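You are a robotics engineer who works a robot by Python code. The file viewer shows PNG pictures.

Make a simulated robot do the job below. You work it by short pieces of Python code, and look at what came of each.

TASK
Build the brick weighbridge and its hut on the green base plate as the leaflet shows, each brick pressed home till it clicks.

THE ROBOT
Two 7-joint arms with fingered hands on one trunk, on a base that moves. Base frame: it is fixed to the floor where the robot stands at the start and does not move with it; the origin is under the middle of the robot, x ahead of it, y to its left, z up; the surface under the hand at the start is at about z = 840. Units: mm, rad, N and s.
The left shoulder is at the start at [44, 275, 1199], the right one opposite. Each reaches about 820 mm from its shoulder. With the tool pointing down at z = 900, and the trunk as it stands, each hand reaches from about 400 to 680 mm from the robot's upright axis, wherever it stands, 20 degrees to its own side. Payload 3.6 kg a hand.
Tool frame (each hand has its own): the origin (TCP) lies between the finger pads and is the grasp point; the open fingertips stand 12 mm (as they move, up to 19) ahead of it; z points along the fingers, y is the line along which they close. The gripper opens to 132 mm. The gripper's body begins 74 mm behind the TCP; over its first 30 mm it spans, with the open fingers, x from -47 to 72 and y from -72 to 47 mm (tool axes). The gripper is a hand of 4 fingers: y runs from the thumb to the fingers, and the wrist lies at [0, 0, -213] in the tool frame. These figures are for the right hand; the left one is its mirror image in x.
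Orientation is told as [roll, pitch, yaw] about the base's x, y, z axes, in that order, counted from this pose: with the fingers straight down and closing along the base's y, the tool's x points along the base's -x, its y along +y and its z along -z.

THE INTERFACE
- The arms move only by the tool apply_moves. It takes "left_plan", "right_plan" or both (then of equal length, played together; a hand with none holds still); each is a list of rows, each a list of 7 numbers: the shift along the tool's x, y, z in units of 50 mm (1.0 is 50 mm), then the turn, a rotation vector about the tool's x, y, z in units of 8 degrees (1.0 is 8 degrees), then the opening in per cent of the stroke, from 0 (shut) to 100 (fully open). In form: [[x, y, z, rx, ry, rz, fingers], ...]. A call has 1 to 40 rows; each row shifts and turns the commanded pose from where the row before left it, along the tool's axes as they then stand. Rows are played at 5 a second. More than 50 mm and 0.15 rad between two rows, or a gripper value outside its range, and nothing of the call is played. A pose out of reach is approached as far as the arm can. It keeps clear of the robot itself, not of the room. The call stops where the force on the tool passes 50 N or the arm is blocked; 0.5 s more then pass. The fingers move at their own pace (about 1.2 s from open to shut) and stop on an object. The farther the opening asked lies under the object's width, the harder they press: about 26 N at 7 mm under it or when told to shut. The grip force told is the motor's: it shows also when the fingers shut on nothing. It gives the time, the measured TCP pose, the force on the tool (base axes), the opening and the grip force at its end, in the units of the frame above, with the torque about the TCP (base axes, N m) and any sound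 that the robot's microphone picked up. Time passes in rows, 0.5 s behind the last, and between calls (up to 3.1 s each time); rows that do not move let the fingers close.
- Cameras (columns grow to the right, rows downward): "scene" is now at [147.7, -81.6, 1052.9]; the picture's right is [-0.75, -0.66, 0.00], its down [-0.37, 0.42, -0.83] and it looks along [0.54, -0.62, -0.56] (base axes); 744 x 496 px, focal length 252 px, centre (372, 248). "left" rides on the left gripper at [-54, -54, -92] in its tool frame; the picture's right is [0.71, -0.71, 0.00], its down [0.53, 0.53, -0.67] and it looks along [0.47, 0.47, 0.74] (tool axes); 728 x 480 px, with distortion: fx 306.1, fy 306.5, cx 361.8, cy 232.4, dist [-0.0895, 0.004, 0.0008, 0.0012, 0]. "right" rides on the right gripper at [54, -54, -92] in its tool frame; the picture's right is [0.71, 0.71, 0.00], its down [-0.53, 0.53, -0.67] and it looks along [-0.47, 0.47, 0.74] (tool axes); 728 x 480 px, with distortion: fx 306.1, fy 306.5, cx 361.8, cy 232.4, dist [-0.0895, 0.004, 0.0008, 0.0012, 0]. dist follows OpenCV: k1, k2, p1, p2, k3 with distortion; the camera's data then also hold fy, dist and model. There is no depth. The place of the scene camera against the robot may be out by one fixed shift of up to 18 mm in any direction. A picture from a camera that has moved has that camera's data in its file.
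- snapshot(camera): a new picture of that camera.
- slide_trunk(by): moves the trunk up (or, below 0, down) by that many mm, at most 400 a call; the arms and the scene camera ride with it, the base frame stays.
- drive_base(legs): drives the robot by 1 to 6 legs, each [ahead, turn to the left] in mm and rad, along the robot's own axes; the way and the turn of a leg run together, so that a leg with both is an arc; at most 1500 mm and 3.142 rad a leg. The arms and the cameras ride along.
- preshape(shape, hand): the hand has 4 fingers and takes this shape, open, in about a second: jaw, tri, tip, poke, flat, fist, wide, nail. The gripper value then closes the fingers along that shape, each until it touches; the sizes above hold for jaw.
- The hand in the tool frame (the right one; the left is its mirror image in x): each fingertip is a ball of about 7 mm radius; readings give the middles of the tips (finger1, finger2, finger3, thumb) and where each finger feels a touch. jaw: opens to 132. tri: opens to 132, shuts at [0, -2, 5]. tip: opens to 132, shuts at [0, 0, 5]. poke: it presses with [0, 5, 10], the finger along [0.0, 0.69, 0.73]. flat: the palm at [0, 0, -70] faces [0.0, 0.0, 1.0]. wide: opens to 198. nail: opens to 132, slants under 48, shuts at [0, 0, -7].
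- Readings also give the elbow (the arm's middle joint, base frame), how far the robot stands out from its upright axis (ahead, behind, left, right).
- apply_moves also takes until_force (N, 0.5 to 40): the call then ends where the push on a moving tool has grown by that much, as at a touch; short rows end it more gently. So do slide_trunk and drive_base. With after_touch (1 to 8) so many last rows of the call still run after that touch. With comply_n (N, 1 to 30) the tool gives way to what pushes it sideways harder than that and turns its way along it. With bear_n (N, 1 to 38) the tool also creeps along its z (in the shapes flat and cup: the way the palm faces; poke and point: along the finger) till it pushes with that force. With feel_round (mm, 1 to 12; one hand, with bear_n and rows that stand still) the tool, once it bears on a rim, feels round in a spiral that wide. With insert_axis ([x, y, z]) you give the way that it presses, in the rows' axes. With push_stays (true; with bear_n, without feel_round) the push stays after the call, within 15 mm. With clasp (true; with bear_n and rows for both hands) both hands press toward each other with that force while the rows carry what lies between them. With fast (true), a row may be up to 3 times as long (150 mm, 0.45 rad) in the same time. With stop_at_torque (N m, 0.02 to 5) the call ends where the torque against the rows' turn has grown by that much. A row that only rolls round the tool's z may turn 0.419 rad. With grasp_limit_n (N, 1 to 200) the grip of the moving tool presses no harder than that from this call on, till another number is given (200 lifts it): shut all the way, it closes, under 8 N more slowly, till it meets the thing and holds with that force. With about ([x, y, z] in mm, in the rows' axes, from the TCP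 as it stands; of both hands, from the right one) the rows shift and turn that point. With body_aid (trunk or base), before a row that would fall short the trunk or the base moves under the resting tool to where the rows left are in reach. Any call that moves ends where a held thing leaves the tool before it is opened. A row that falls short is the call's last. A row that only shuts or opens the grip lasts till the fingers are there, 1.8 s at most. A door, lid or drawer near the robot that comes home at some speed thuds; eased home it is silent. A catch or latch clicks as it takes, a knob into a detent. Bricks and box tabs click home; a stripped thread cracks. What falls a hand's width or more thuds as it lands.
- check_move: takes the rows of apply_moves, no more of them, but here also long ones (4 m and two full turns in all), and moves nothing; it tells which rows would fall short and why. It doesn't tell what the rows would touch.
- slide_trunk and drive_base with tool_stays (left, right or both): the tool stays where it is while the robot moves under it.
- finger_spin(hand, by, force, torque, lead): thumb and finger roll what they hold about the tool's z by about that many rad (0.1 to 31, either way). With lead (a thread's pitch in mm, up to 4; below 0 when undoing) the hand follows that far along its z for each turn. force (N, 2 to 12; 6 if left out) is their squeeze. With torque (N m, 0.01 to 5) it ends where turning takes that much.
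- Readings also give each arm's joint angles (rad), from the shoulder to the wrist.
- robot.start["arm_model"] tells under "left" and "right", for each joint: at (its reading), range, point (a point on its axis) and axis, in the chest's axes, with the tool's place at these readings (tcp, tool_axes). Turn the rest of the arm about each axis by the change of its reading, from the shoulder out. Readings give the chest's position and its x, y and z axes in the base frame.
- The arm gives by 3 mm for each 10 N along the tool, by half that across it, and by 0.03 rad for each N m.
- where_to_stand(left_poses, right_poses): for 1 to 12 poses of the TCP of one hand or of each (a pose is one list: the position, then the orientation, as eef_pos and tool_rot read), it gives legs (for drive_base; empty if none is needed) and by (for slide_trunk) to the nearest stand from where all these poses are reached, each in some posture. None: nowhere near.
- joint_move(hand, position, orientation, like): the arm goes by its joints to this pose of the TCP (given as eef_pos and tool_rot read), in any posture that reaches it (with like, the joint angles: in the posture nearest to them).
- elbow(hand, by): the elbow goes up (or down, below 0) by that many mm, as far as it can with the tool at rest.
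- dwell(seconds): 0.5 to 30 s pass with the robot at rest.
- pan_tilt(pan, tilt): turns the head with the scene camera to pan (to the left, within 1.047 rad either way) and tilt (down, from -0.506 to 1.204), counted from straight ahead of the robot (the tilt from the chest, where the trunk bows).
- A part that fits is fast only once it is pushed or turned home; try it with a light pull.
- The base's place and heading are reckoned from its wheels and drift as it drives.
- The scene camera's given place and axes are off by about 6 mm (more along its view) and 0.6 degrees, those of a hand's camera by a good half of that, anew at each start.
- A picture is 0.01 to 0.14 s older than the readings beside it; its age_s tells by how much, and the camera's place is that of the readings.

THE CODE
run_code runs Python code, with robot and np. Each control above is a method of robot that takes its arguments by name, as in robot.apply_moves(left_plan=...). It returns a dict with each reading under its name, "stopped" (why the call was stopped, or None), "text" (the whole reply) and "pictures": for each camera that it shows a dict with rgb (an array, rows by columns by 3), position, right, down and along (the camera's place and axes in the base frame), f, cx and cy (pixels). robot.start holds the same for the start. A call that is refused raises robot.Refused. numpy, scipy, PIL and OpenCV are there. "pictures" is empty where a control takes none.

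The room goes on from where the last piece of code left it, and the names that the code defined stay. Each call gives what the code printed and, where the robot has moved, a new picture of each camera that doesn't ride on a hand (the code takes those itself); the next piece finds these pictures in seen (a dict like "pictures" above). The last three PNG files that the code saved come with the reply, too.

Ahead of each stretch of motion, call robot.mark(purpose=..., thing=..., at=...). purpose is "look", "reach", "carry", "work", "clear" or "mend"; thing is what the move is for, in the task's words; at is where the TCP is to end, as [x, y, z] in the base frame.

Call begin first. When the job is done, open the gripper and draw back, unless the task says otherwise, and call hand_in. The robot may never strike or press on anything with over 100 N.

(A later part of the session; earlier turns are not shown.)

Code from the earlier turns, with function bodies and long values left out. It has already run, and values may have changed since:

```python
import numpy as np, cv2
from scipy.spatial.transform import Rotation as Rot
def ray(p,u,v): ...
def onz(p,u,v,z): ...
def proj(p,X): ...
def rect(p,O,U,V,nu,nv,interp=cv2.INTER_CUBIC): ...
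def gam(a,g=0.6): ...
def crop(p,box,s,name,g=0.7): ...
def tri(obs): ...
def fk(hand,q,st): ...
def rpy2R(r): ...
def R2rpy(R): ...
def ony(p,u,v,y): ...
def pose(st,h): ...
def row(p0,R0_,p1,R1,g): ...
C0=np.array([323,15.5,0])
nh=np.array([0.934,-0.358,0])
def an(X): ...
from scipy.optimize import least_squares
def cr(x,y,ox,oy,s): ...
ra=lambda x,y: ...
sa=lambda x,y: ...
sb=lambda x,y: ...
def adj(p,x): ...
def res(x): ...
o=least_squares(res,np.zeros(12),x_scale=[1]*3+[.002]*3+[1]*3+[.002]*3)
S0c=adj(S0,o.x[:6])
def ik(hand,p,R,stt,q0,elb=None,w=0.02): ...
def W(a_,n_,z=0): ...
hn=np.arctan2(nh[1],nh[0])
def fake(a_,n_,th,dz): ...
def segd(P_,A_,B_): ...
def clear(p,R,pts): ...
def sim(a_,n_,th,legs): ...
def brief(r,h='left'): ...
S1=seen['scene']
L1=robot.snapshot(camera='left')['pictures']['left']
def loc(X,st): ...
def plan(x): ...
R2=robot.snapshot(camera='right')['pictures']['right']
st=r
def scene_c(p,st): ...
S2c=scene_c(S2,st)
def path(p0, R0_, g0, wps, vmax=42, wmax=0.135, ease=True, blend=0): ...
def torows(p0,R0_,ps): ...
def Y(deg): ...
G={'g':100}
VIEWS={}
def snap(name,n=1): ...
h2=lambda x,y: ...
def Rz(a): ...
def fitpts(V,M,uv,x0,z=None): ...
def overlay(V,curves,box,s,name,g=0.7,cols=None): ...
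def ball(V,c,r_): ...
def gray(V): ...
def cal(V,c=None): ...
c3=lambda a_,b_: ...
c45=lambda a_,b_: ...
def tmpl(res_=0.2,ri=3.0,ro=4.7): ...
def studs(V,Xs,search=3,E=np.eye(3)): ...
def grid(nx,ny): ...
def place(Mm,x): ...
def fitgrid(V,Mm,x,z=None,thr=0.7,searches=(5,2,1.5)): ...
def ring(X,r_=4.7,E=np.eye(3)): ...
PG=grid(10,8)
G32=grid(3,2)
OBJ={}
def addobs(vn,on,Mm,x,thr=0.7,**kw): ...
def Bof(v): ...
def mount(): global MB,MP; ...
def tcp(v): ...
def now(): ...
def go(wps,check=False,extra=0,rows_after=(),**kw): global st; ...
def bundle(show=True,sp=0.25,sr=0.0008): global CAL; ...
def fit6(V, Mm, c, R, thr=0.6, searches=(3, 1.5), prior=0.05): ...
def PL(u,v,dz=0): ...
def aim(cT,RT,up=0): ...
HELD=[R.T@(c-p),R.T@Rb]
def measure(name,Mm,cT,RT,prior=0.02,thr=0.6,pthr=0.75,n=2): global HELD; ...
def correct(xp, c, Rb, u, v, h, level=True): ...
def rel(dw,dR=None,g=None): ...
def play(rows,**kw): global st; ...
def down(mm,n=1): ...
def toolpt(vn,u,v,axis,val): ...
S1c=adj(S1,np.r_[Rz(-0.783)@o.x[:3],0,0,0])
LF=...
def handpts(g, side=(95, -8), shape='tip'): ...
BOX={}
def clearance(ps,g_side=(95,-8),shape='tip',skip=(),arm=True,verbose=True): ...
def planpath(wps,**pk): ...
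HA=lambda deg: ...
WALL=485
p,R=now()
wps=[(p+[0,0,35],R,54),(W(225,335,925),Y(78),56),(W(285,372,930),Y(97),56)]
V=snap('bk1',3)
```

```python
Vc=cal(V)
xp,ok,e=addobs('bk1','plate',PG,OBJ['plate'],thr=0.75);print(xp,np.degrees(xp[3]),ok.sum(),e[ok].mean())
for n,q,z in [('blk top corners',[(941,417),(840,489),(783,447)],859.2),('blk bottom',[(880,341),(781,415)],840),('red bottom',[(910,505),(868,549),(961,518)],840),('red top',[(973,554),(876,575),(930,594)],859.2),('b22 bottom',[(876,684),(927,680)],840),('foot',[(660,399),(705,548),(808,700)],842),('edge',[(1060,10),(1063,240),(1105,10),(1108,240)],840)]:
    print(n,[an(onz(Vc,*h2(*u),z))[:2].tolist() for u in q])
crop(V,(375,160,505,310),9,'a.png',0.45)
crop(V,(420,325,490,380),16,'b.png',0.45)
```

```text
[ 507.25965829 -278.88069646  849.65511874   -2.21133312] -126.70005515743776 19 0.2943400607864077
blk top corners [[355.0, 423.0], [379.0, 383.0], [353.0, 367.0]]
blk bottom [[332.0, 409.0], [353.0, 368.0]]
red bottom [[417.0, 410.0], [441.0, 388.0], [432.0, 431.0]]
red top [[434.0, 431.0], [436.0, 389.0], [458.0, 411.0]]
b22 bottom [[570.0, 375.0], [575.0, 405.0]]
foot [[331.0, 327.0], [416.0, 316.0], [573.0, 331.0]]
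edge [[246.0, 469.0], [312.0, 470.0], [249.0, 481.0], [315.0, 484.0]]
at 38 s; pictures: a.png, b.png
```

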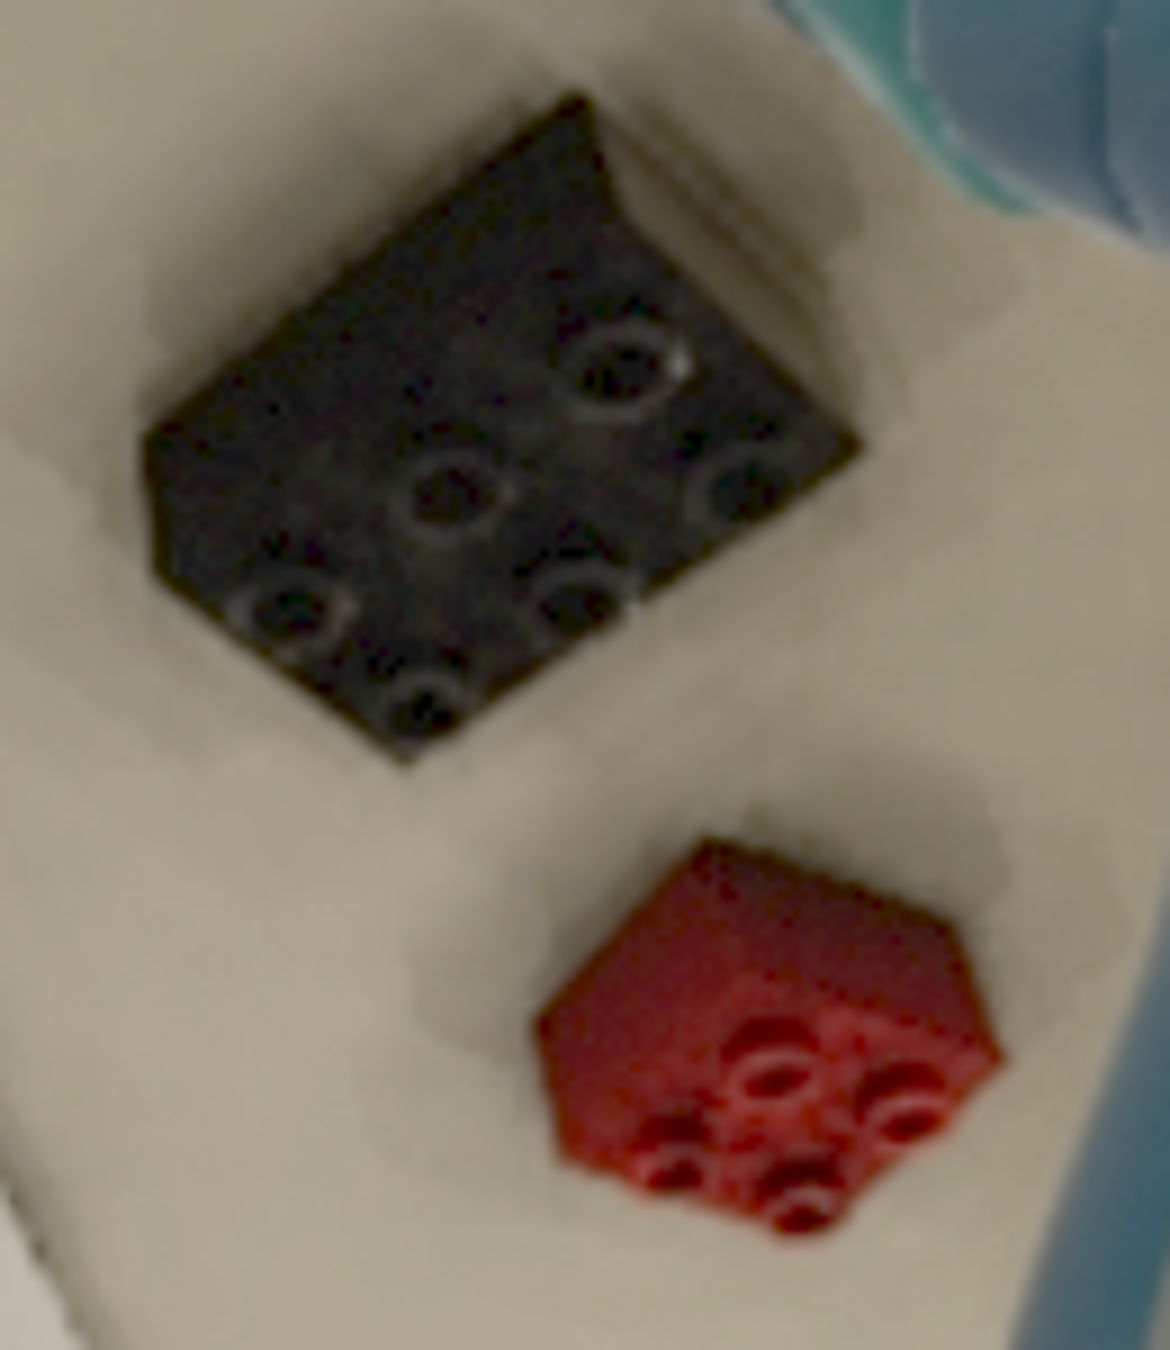

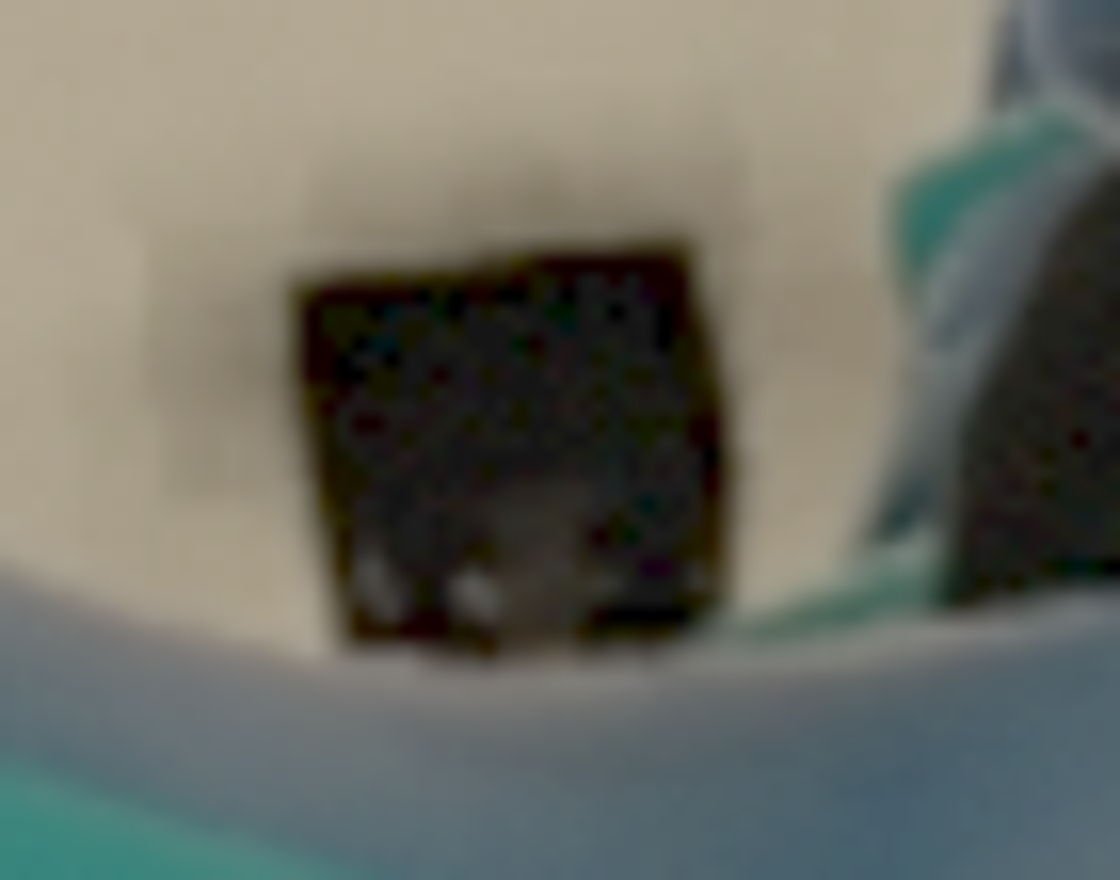

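```python
c9=lambda a_,b_:cr(a_,b_,375,160,9)
uv=np.array([c9(*q) for q in [(290,609),(450,496),(620,369),(425,712),(580,604),(745,491)]])
Mb=np.array([[-16,8,0],[0,8,0],[16,8,0],[-16,-8,0],[0,-8,0],[16,-8,0]],float)
xb,e=fitpts(Vc,Mb,uv,[*W(355,396)[:2],863.3,HA(-28)],z=863.3);print(an(xb[:3]),xb,np.degrees(xb[3]),e)
xb2,uv_,ok,e=fitgrid(Vc,G32,xb,z=863.3,thr=0.45,searches=(2,));print(xb2,np.degrees(xb2[3]),ok,e.round(2))
G22=grid(2,2)
uv=np.array([c9(*q) for q in [(772,1077),(905,1122),(678,1172),(803,1213)]])
xr,e=fitpts(Vc,np.array([[-8,8,0],[8,8,0],[-8,-8,0],[8,-8,0]],float),uv,[*W(437,410)[:2],863.3,HA(40)],z=863.3);print('red',an(xr[:3]),np.degrees(hn-xr[3]),e)
BOX['red']=(xr[:2],xr[3],16,16,861);BOX['black']=(xb2[:2],xb2[3],24,16,864);BOX['b22']=(W(588,388),HA(9),16,16,864)
BOX['yellow']=(PL(-16,-40),OBJ['plate'][3],16,24,870);BOX['plate']=(PL(0,0),OBJ['plate'][3],80,64,851)
yw=np.degrees(xb2[3])+90
wps=[([xb2[0],xb2[1],895],Y(yw),56),([xb2[0],xb2[1],857.5],Y(yw),56,18)]
clearance(planpath(wps));clearance(planpath(wps)[-1:],(81,1));go(wps,check=True)
```

```text
[355. 395. 863.] [ 565.08173685 -457.57116489  863.29873014    0.15133772] 8.671012919347016 0.37666608097242715
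[ 564.84179627 -457.63711635  863.29887431    0.1522978 ] 8.726021233667186 [ True  True  True  True  True  True] [0.17 0.25 0.44 0.43 0.18 0.27]
red [437. 409. 863.] 42.0299941402943 0.7256650608337054
{'leaflet': (37.8, 0), 'wall': (27.7, 2), 'table': (5.5, 5), 'red': (3.5, 5), 'black': (12.5, 5), 'plate': (18.0, 5), 'forearm': (18.4, 5), '-ik': (-0.0, 5)} q [ 1.09  0.79 -1.63  0.94 -1.45  0.97  1.46] elbow [ 179.  230. 1231.]
{'wall': (27.7, 0), 'table': (5.5, 0), 'red': (1.5, 0), 'black': (12.5, 0), 'plate': (24.0, 0), 'forearm': (18.5, 0), '-ik': (-0.0, 0)} q [ 1.09  0.79 -1.63  0.94 -1.44  0.97  1.46] elbow [ 180.  230. 1231.]
6 rows: every row is in reach
left fingertips at the last pose, as now bent (base frame): [[549.0, -365.0, 864.0], [521.0, -465.0, 852.0], [579.0, -553.0, 867.0], [606.0, -452.0, 852.0]]
at 38 s; pictures: scene
```

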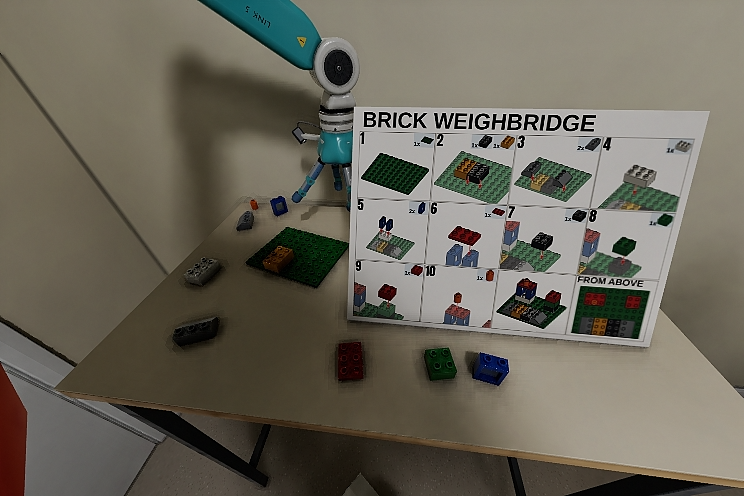

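```python
r=go(wps)
def check_at(name,Mm,x,thr=0.5,z=None,box=(200,60,560,340)):
    V=snap(name,3);Vc=cal(V);p,R=tcp(V)
    xx,uv,ok,e=fitgrid(Vc,Mm,x,thr=thr,z=z,searches=(4,2,1.5))
    print('brick',xx[:3].round(2),np.degrees(xx[3]).round(2),ok.sum(),e.round(2),'in tool',(R.T@(xx[:3]-p)).round(2),'yaw off',((np.degrees(xx[3]-R2rpy(R)[2])+45)%90-45).round(2))
    overlay(Vc,[ring(X) for X in place(Mm,xx)],box,4,'a.png',0.55);return xx
xb=check_at('bk2',G32,xb2)
```

```text
t 39.2 stop None pos [565.3, -459.2, 857.4] rot [0.0, 0.002, 1.726] F [0.3, 0.3, 0.2] T [0.01, 0.02, 0.0] open 73.0 grip 0.1
  q [1.086, 0.803, -1.618, 0.953, -1.456, 0.972, 1.47] elbow [ 177.  232. 1230.] tcp [357. 396. 857.]
  > left joints allow a turn about the tool's z of: [4.363, -1.571]
  tcp [ 564.49 -457.48  858.86] err [-0.35  0.16  1.36] [-0.0006  0.0021  0.0043] rows 6
brick [ 563.8  -457.72  864.69] 8.86 6 [0.38 0.16 0.13 0.34 0.48 0.28] in tool [ 0.13  0.73 -5.83] yaw off -0.11
at 39 s; pictures: scene, a.png
```

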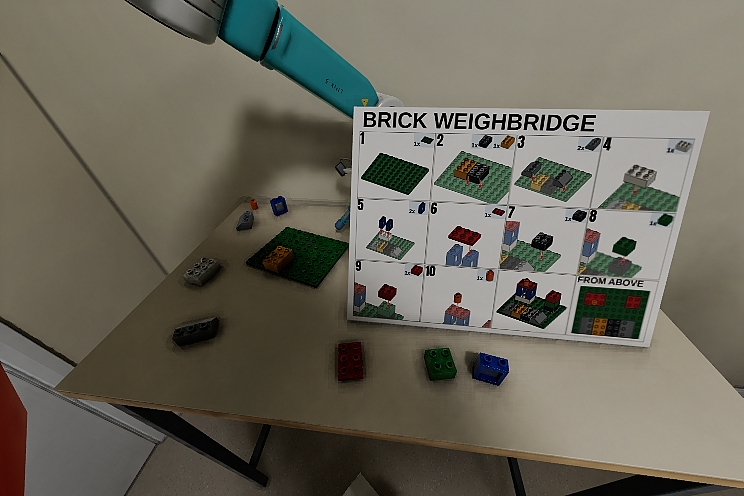

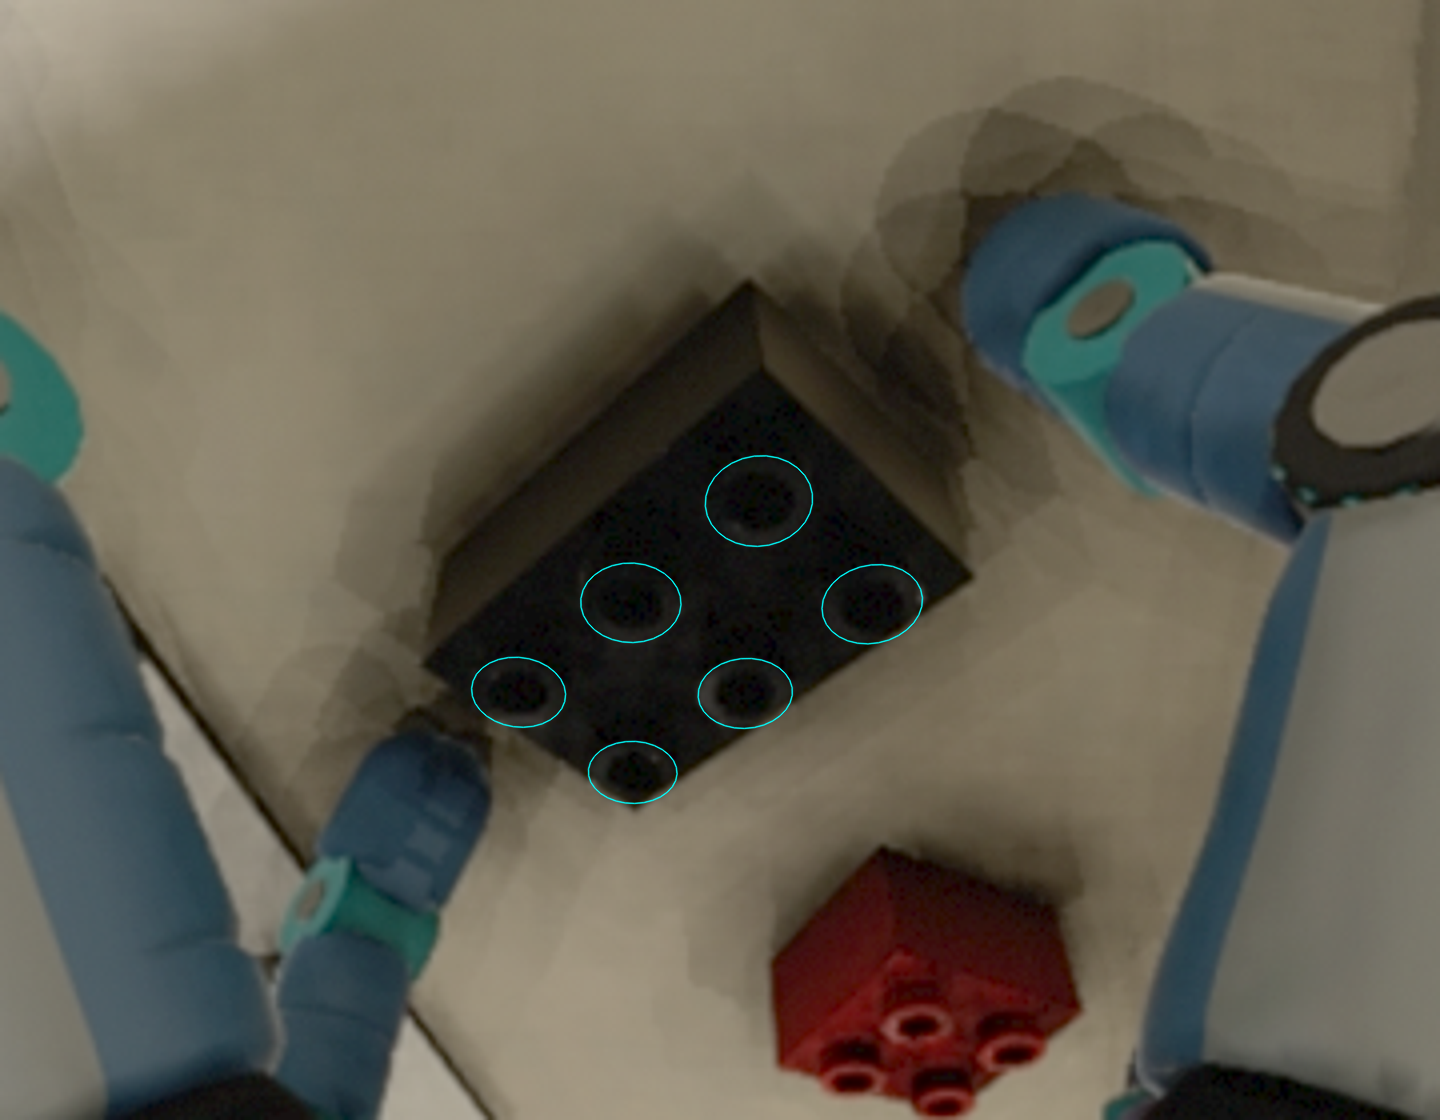

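```python
r=play([[0,0,0,0,0,0,26]],grasp_limit_n=10);print(r['left_fingertips'])
xb=check_at('bk3',G32,xb)
```

```text
t 40.5 stop None pos [565.5, -459.1, 857.7] rot [0.0, 0.001, 1.725] F [0.6, 0.3, 0.3] T [-0.01, 0.02, -0.02] open 44.0 grip 10.1
  q [1.087, 0.805, -1.62, 0.956, -1.457, 0.972, 1.471] elbow [ 177.  230. 1232.] tcp [356. 396. 858.]
  > left_mean force: [-0.16, 0.15, 0.03]
  > left_touch: [-, [-0.4, 23.7, 5.8], -, [-0.5, -23.2, 4.8]]
  > left joints allow a turn about the tool's z of: [4.363, -1.571]
[[-86.4, 0.5, -2.1], [0.1, 28.5, 4.9], [88.6, 0.0, -3.5], [0.4, -26.5, 4.8]]
brick [ 563.34 -457.35  865.9 ] 9.15 6 [0.2  0.23 0.15 0.26 0.11 0.14] in tool [-0.15  1.28 -6.79] yaw off 0.16
at 40 s; pictures: scene, a.png
```

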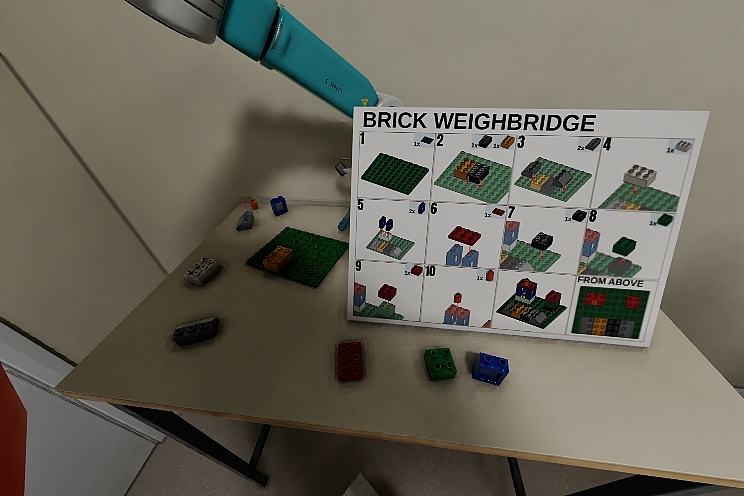

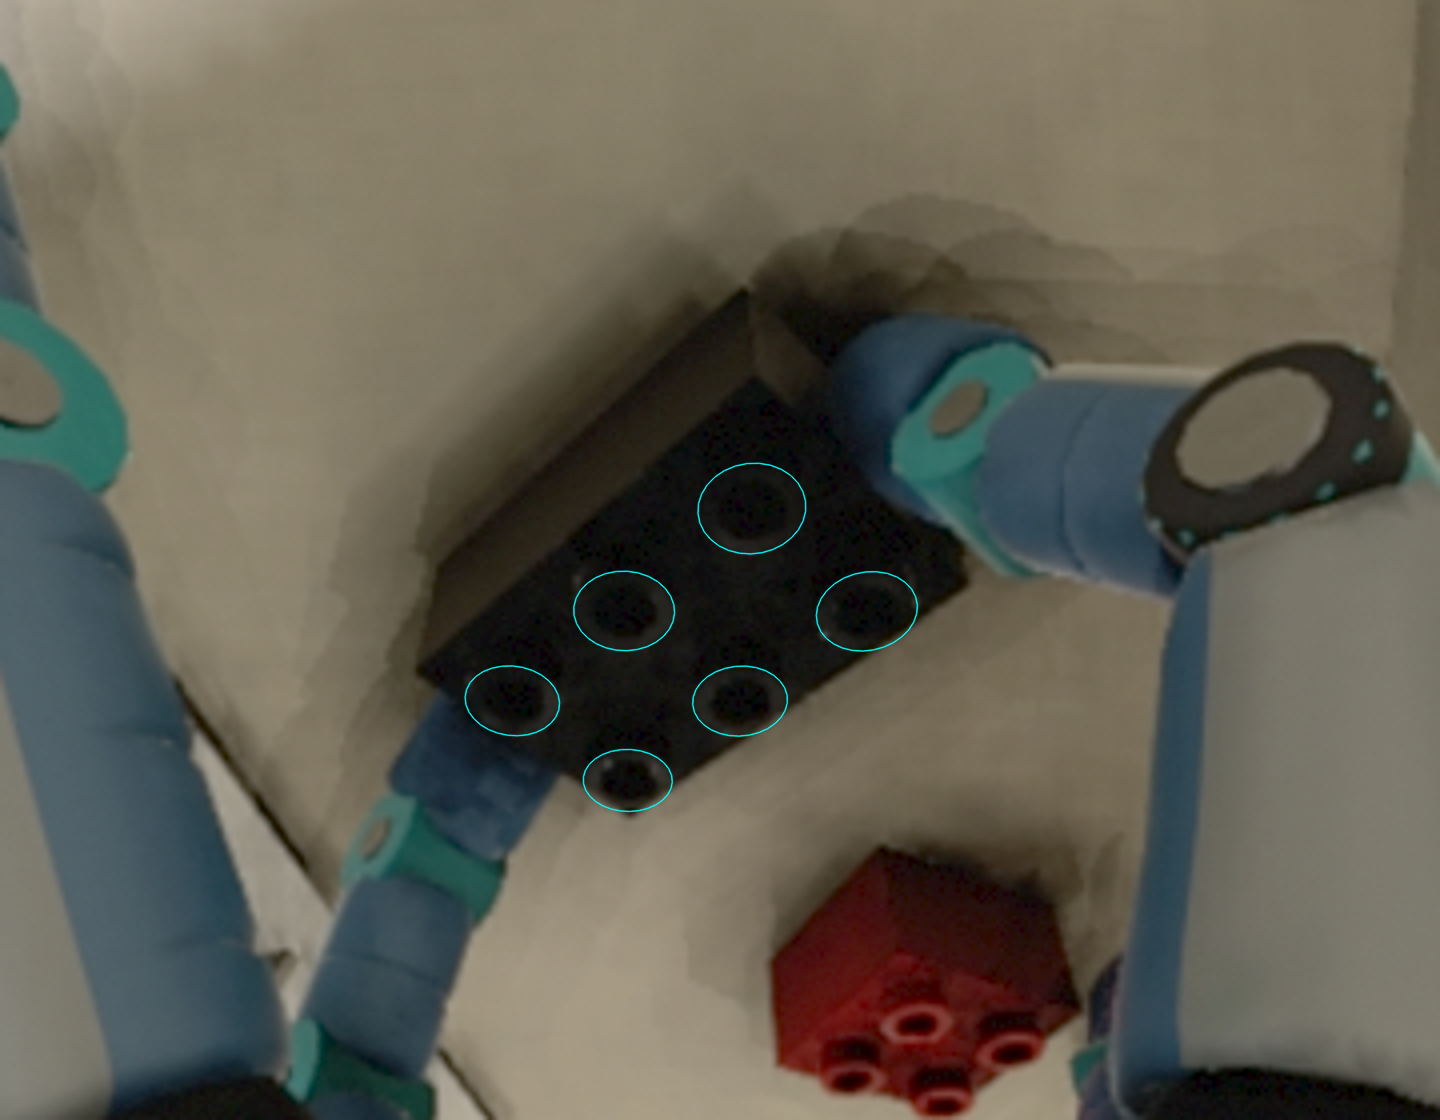

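```python
def sethold(name,xx):
    global HELD
    p,R=tcp(VIEWS[name]);HELD=[R.T@(xx[:3]-p),R.T@Rz(xx[3])]
sethold('bk3',xb);HELD[0]=np.array([0,0.6,-6.2])
cT=PL(16+5,-40,19.2);RT=Rz(OBJ['plate'][3]+np.pi/2)
pT,RtT=aim(cT,RT,11);print(pT,np.degrees(R2rpy(RtT)))
p,R=now()
robot.mark(purpose='carry',thing='black 2x3 brick',at=aim(PL(16,-40,19.2),RT)[0].round().tolist())
wps=[(p+[0,0,38],R,26),(W(250,352,910),Y(85),26),(pT+[0,0,28],RtT,26),(pT,RtT,26,18)]
clearance(planpath(wps),(81,1),skip=('black',))
r=go(wps,grasp_limit_n=200)
xp,c,Rb=measure('bk4',G32,cT,RT,thr=0.45)
```

```text
[ 464.17663401 -270.28960041  874.19805736] [ 0.06393436  0.02034588 53.14805187]
{'leaflet': (29.8, 2), 'wall': (27.9, 0), 'table': (22.2, 10), 'red': (11.7, 0), 'yellow': (13.4, 10), 'plate': (11.2, 10), 'forearm': (28.4, 0), '-ik': (-0.0, 10)} q [ 1.    1.35 -1.8   1.94 -1.98  0.78  1.3 ] elbow [  21.  210. 1300.]
t 43.0 stop None pos [463.8, -270.9, 873.7] rot [-0.001, -0.007, 0.925] F [0.5, -0.6, 0.1] T [0.04, 0.0, 0.02] open 43.2 grip 25.8
  q [1.023, 1.351, -1.824, 1.955, -1.984, 0.78, 1.314] elbow [  23.  211. 1300.] tcp [217. 234. 874.]
  > left_touch: [-, [-0.1, 25.4, 4.6], -, [0.3, -22.6, 2.9]]
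  > left joints allow a turn about the tool's z of: [4.538, -1.745]
  tcp [ 465.27 -271.36  873.59] err [ 1.1  -1.07 -0.61] [ 0.0024 -0.0026 -0.0037] rows 11
held [-0.19  1.33 -7.94] was [ 0.   0.6 -6.2] tilt [ 2.32 -1.09 -1.16] 6 [0.06 0.61 0.15 0.95 0.31 0.38]
plate [ 507.76 -278.49  850.97] -126.56 28 0.19 was [ 508.32 -277.    850.2 ]
brick in plate axes [ 19.41 -39.7   30.57] yaw -1.32
at 43 s; pictures: scene, a.png
```

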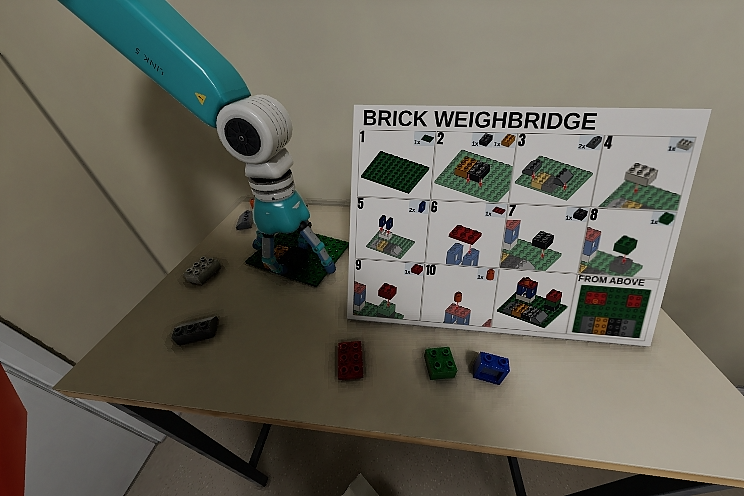

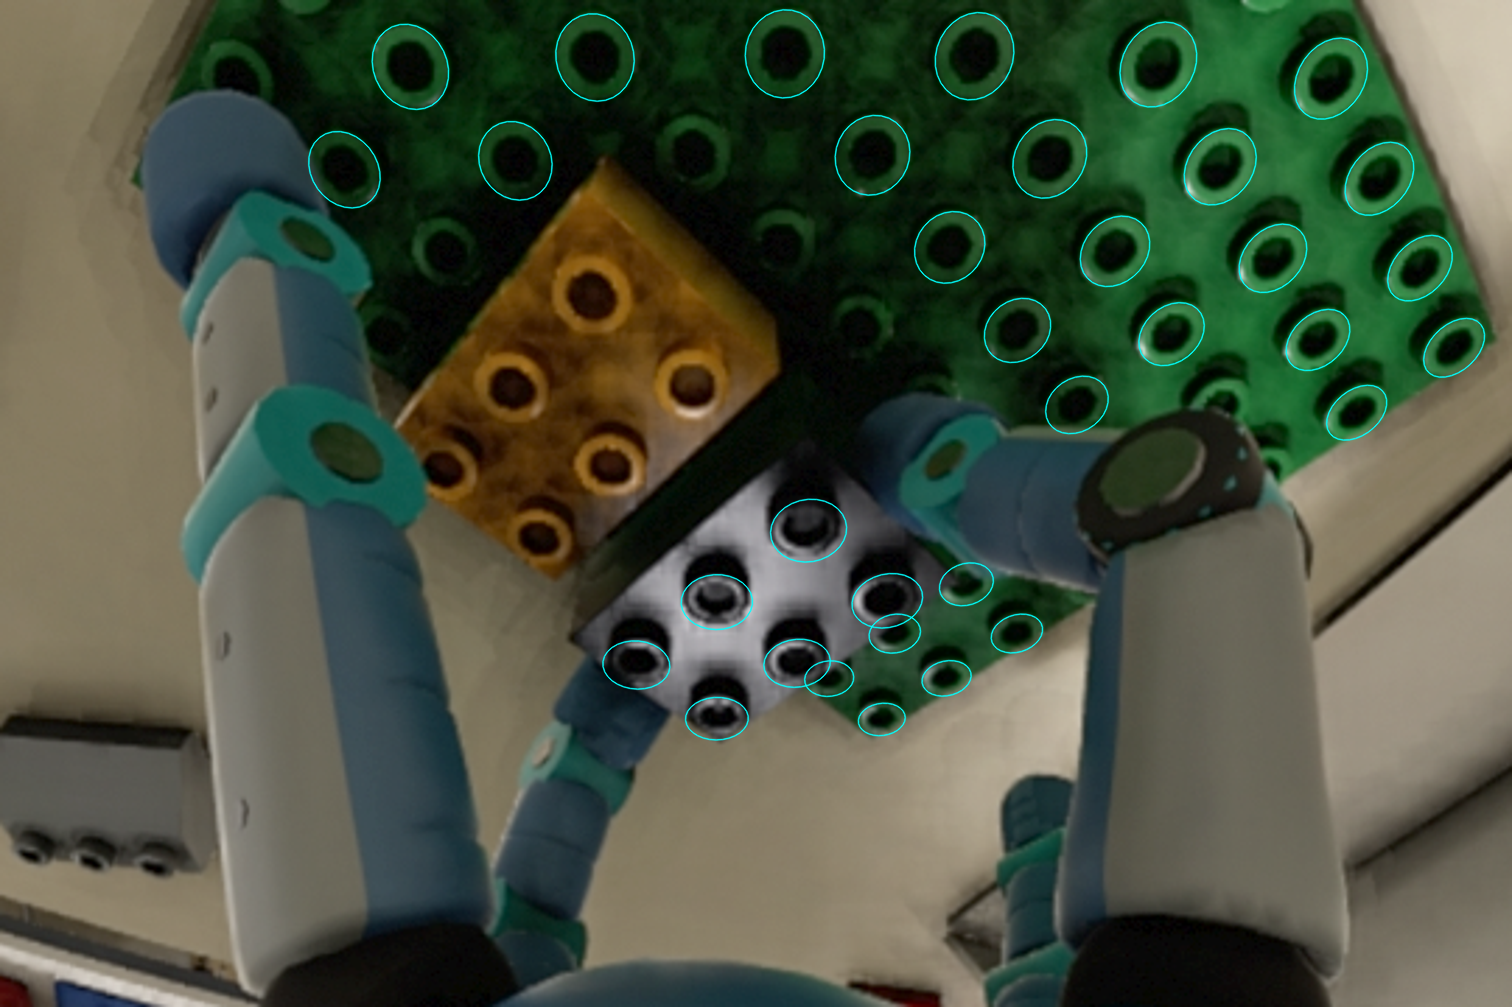

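```python
from scipy.ndimage import map_coordinates,gaussian_filter
print(st['left_fingertips'])
def boxedges(hx,hy,H=19.2,sh=4.5,which='all'):
    t=-sh;b=-sh-H;C=[(hx,hy),(-hx,hy),(-hx,-hy),(hx,-hy)];Nn=[(0,1,0),(-1,0,0),(0,-1,0),(1,0,0)];E=[]
    for i in range(4):
        a_,b_=C[i],C[(i+1)%4]
        E.append(([*a_,t],[*b_,t],[(0,0,1)]));E.append(([*a_,b],[*b_,b],[Nn[i]]));E.append(([*a_,t],[*a_,b],[Nn[i],Nn[i-1]]))
    return E
def edgesamples(V,E,c,R,step=1.5):
    Pp=[];Tt=[];Id=[]
    for k,(a_,b_,ns) in enumerate(E):
        a_=np.array(a_,float);b_=np.array(b_,float);cam=R.T@(V['position']-c)
        if not any((cam-(a_+b_)/2)@np.array(n_)>3 for n_ in ns):continue
        L=np.linalg.norm(b_-a_)
        for s in np.arange(1.5,L-1.4,step):Pp.append(a_+(b_-a_)*s/L);Tt.append((b_-a_)/L);Id.append(k)
    return np.array(Pp),np.array(Tt),np.array(Id)
def findedges(V,Pw,Tw,rng=3.0,pol=None):
    im=gaussian_filter(np.sqrt(V['rgb'].astype(np.float32)+3),(0.6,0.6,0))
    u=proj(V,Pw);t=proj(V,Pw+Tw*0.1)-u;t/=np.linalg.norm(t,axis=1)[:,None];n_=np.stack([-t[:,1],t[:,0]],1)
    s=np.arange(-rng-0.5,rng+0.51,0.25);prof=0
    for d in(-1,0,1):
        q=u[:,None]+s[None,:,None]*n_[:,None]+d*t[:,None]
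        prof=prof+np.stack([map_coordinates(im[...,ch],[q[...,1],q[...,0]],order=1,mode='nearest') for ch in range(3)],-1)/3
    dv=prof[:,4:]-prof[:,:-4];gr=np.linalg.norm(dv,axis=2) if pol is None else np.maximum(dv.sum(2)*pol,0)/1.7;ss=s[2:-2]
    j=gr.argmax(1);i=np.arange(len(j));ok=(j>0)&(j<len(ss)-1);j=np.clip(j,1,len(ss)-2)
    a_,b_,c_=gr[i,j-1],gr[i,j],gr[i,j+1];off=ss[j]+0.25*(a_-c_)/(2*(a_-2*b_+c_)-1e-9)
    return u+off[:,None]*n_,n_,b_*ok
def fitedge(V,E,Mm,c,R,prior=0.02,gmin=0.5,rngs=(3,2,1.5),mask=None,usestuds=0.35,thr=0.6,name=None,box=(250,110,480,290),zfix=None):
    R00=R.copy()
    for rg in rngs:
        Pp,Tt,Id=edgesamples(V,E,c,R);q,n_,g_=findedges(V,Pp@R.T+c,Tt@R.T,rg);ok=g_>gmin
        if mask is not None:ok&=mask(q,Id)
        if usestuds: uv,sc=studs(V,Mm@R.T+c,1.2,R);oks=sc>thr
        def f(y):
            R2_=Rot.from_rotvec(y[3:]).as_matrix()@R;out=[((proj(V,Pp[ok]@R2_.T+c+y[:3])-q[ok])*n_[ok]).sum(1)/0.5,Rot.from_matrix(R2_@R00.T).as_rotvec()[:2]/prior]
            if usestuds and oks.any():out.append((proj(V,Mm[oks]@R2_.T+c+y[:3])-uv[oks]).ravel()/usestuds)
            if zfix is not None:out.append([(c[2]+y[2]-zfix)/0.1])
            return np.concatenate(out)
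        s=least_squares(f,np.zeros(6),loss='cauchy');c=c+s.x[:3];R=Rot.from_rotvec(s.x[3:]).as_matrix()@R
    e=((proj(V,Pp@R.T+c)-q)*n_).sum(1)
    print('  edges',{int(k):(int((ok&(Id==k)).sum()),round(float(np.median(e[ok&(Id==k)])),2)) for k in set(Id[ok])})
    if name:
        cv=[np.linspace(a_,b_,6)@R.T+c for k,(a_,b_,_) in enumerate(E) if k in Id]+[ring(X,3.1,R) for X in Mm@R.T+c]
        overlay(V,cv,box,6,name,0.5)
    return c,R
E32=boxedges(23.8,15.8)
for vn in('or4','or6','or8'):
    Vc=cal(VIEWS[vn]);p,R=tcp(VIEWS[vn]);c0,R0b,ok,e=fit6(Vc,G32,p+R@np.array([0,0,-6.5 if vn!='or4' else -10.4]),Rz(R2rpy(R)[2]-np.pi/2),prior=0.01)
    c1,R1b=fitedge(Vc,E32,G32,c0,R0b,usestuds=0,name='b.png');print(vn,(R.T@(c0-p)).round(2),(R.T@(c1-p)).round(2),np.degrees(Rot.from_matrix(R1b@R0b.T).as_rotvec()).round(2))
Vc=cal(VIEWS['bk4']);p,R=tcp(VIEWS['bk4'])
c1,R1b=fitedge(Vc,E32,G32,c,Rz(R2rpy(R)[2]-np.pi/2),usestuds=0.6,name='a.png',gmin=0.35);print((R.T@(c1-p)).round(2),Rot.from_matrix(Rz(xp[3]).T@R1b).as_euler('xyz',degrees=True),Rz(xp[3]).T@(c1-xp[:3]))
```

```text
[[-80.4, 0.5, 1.7], [0.1, 28.5, 4.9], [75.5, -0.4, 4.2], [0.3, -25.9, 4.3]]
  edges {0: (9, -0.7), 1: (24, 0.18), 2: (11, -0.21), 3: (15, -0.3), 5: (7, -0.03), 6: (26, 0.62), 9: (18, 0.11), 10: (18, -0.18), 11: (9, -0.19)}
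or4 [  0.58  -0.46 -10.49] [  1.13  -0.07 -10.26] [-0.09 -0.19  0.07]
  edges {0: (26, 0.06), 1: (30, -0.03), 2: (10, -0.06), 3: (17, -0.01), 5: (10, -0.02), 6: (29, 0.02), 9: (14, 0.03), 10: (10, 0.2), 11: (6, -0.25)}
or6 [-0.   -0.21 -6.32] [ 0.46  0.17 -5.92] [-0.19 -0.52  0.05]
  edges {0: (27, -0.02), 1: (29, 0.04), 2: (9, -0.23), 3: (20, -0.01), 5: (10, -0.06), 6: (29, 0.05), 9: (17, 0.11), 10: (7, 0.06), 11: (7, -0.09)}
or8 [ 0.05 -0.22 -6.82] [ 0.49  0.24 -6.25] [-0.1   0.3  -0.43]
  edges {0: (27, -0.0), 1: (27, -0.02), 3: (14, 0.17), 5: (4, 0.09), 6: (27, -0.11), 9: (14, 0.1), 10: (4, 0.39), 11: (6, -0.13)}
[-0.56  1.32 -8.71] [ 3.37315705 -1.29657305 90.4045037 ] [ 19.04430602 -39.67985276  31.33327837]
at 43 s; pictures: b.png, a.png
```

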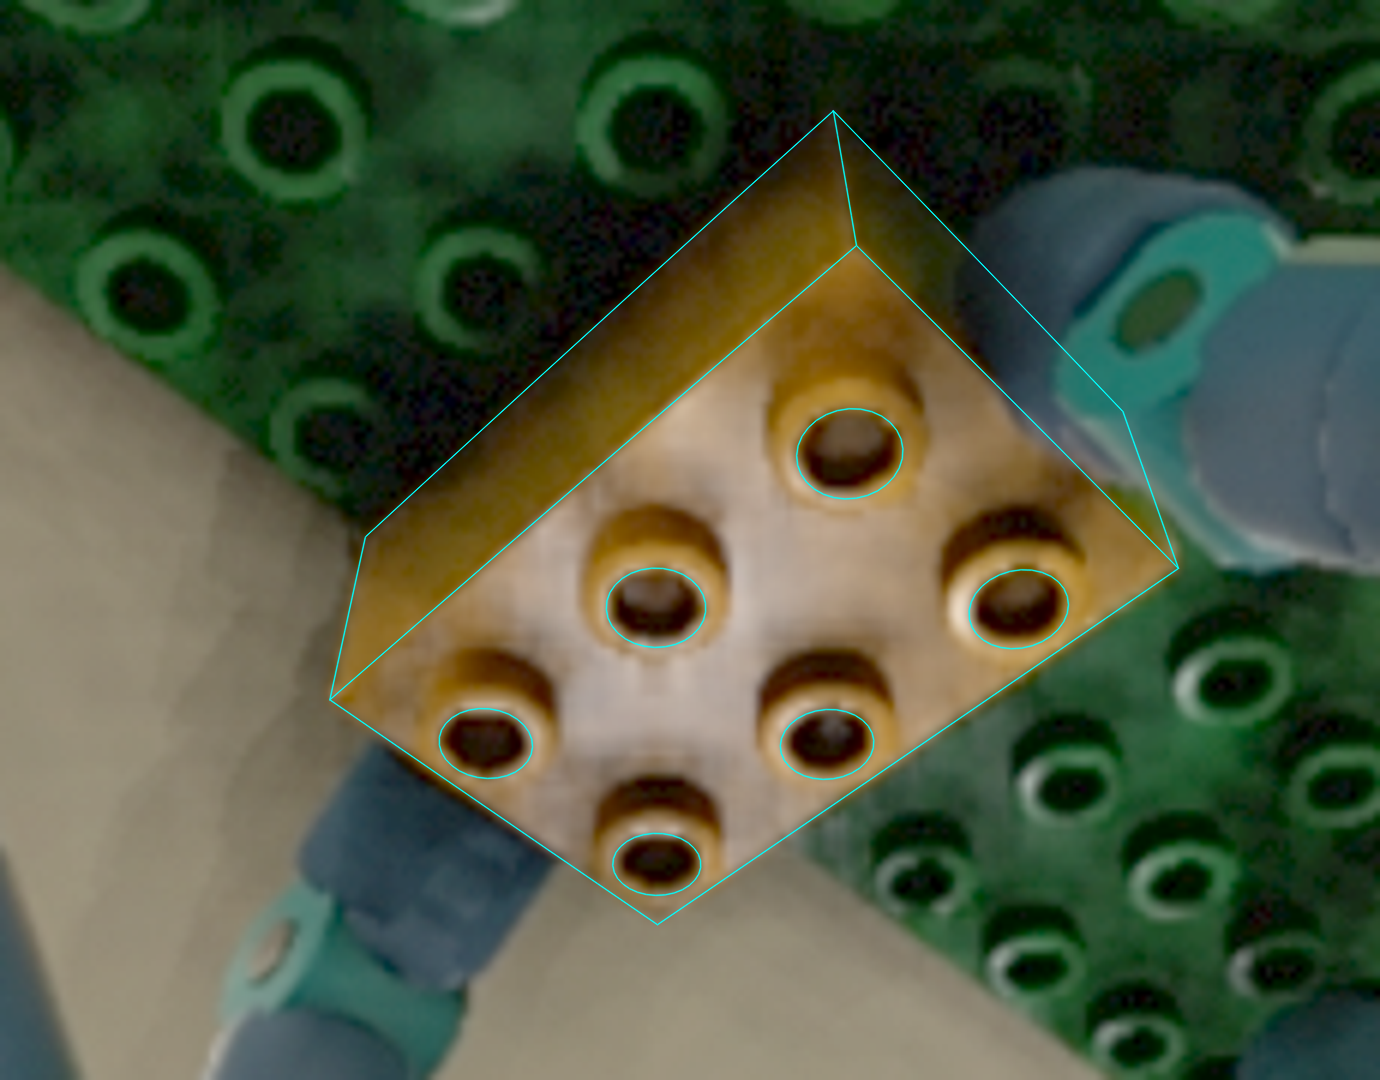

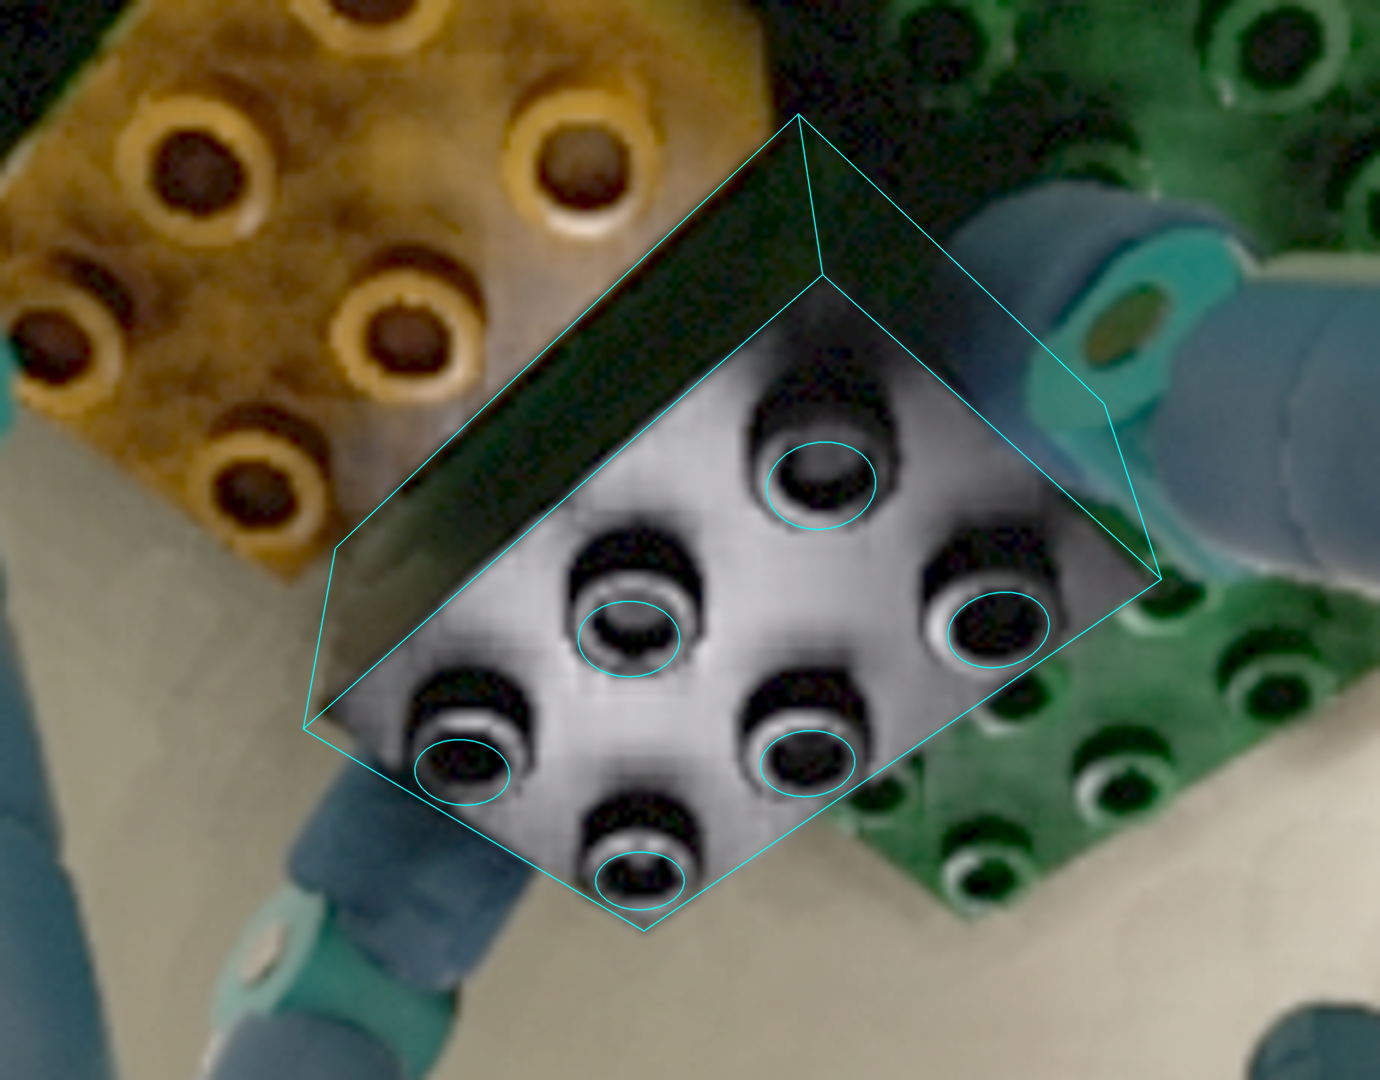

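```python
E32=boxedges(23.8,15.8,sh=4.1)
def nofinger(V):
    a=V['rgb'].astype(float);m=((a[...,2]>a[...,0]*1.35+3)&(a[...,1]>a[...,0]*1.15+1)&(a[...,2]>0.6*a[...,1]))
    m=cv2.morphologyEx(m.astype(np.uint8),cv2.MORPH_OPEN,np.ones((3,3)));m=cv2.dilate(m,np.ones((5,5)))
    return lambda q,Id:m[np.clip(q[:,1].round().astype(int),0,479),np.clip(q[:,0].round().astype(int),0,727)]==0
c1,R1b=fitedge(Vc,E32,G32,p+R@np.array([0,1.2,-6.2]),Rz(R2rpy(R)[2]-np.pi/2),usestuds=0.7,name='a.png',gmin=0.35,prior=0.01,rngs=(2,1.5,1.5),mask=nofinger(Vc));print((R.T@(c1-p)).round(2),Rot.from_matrix(Rz(xp[3]).T@R1b).as_euler('xyz',degrees=True),Rz(xp[3]).T@(c1-xp[:3]))
xy,_,ok,e=fitgrid(Vc,G32,np.r_[PL(-16,-40,19.2),xp[3]+np.pi/2]);print('yellow in plate',Rz(xp[3]).T@(xy[:3]-xp[:3]),ok.sum())
```

```text
edges {0: (27, -0.01), 1: (28, -0.01), 3: (7, 0.05), 5: (8, -0.09), 6: (27, 0.01)}
[-0.64 -0.22 -8.42] [ 3.35674292 -2.34077955 90.86185363] [ 18.97210705 -38.1343609   31.04475433]
yellow in plate [-16.11693194 -39.93239078  19.12227658] 6
at 43 s; pictures: a.png
```

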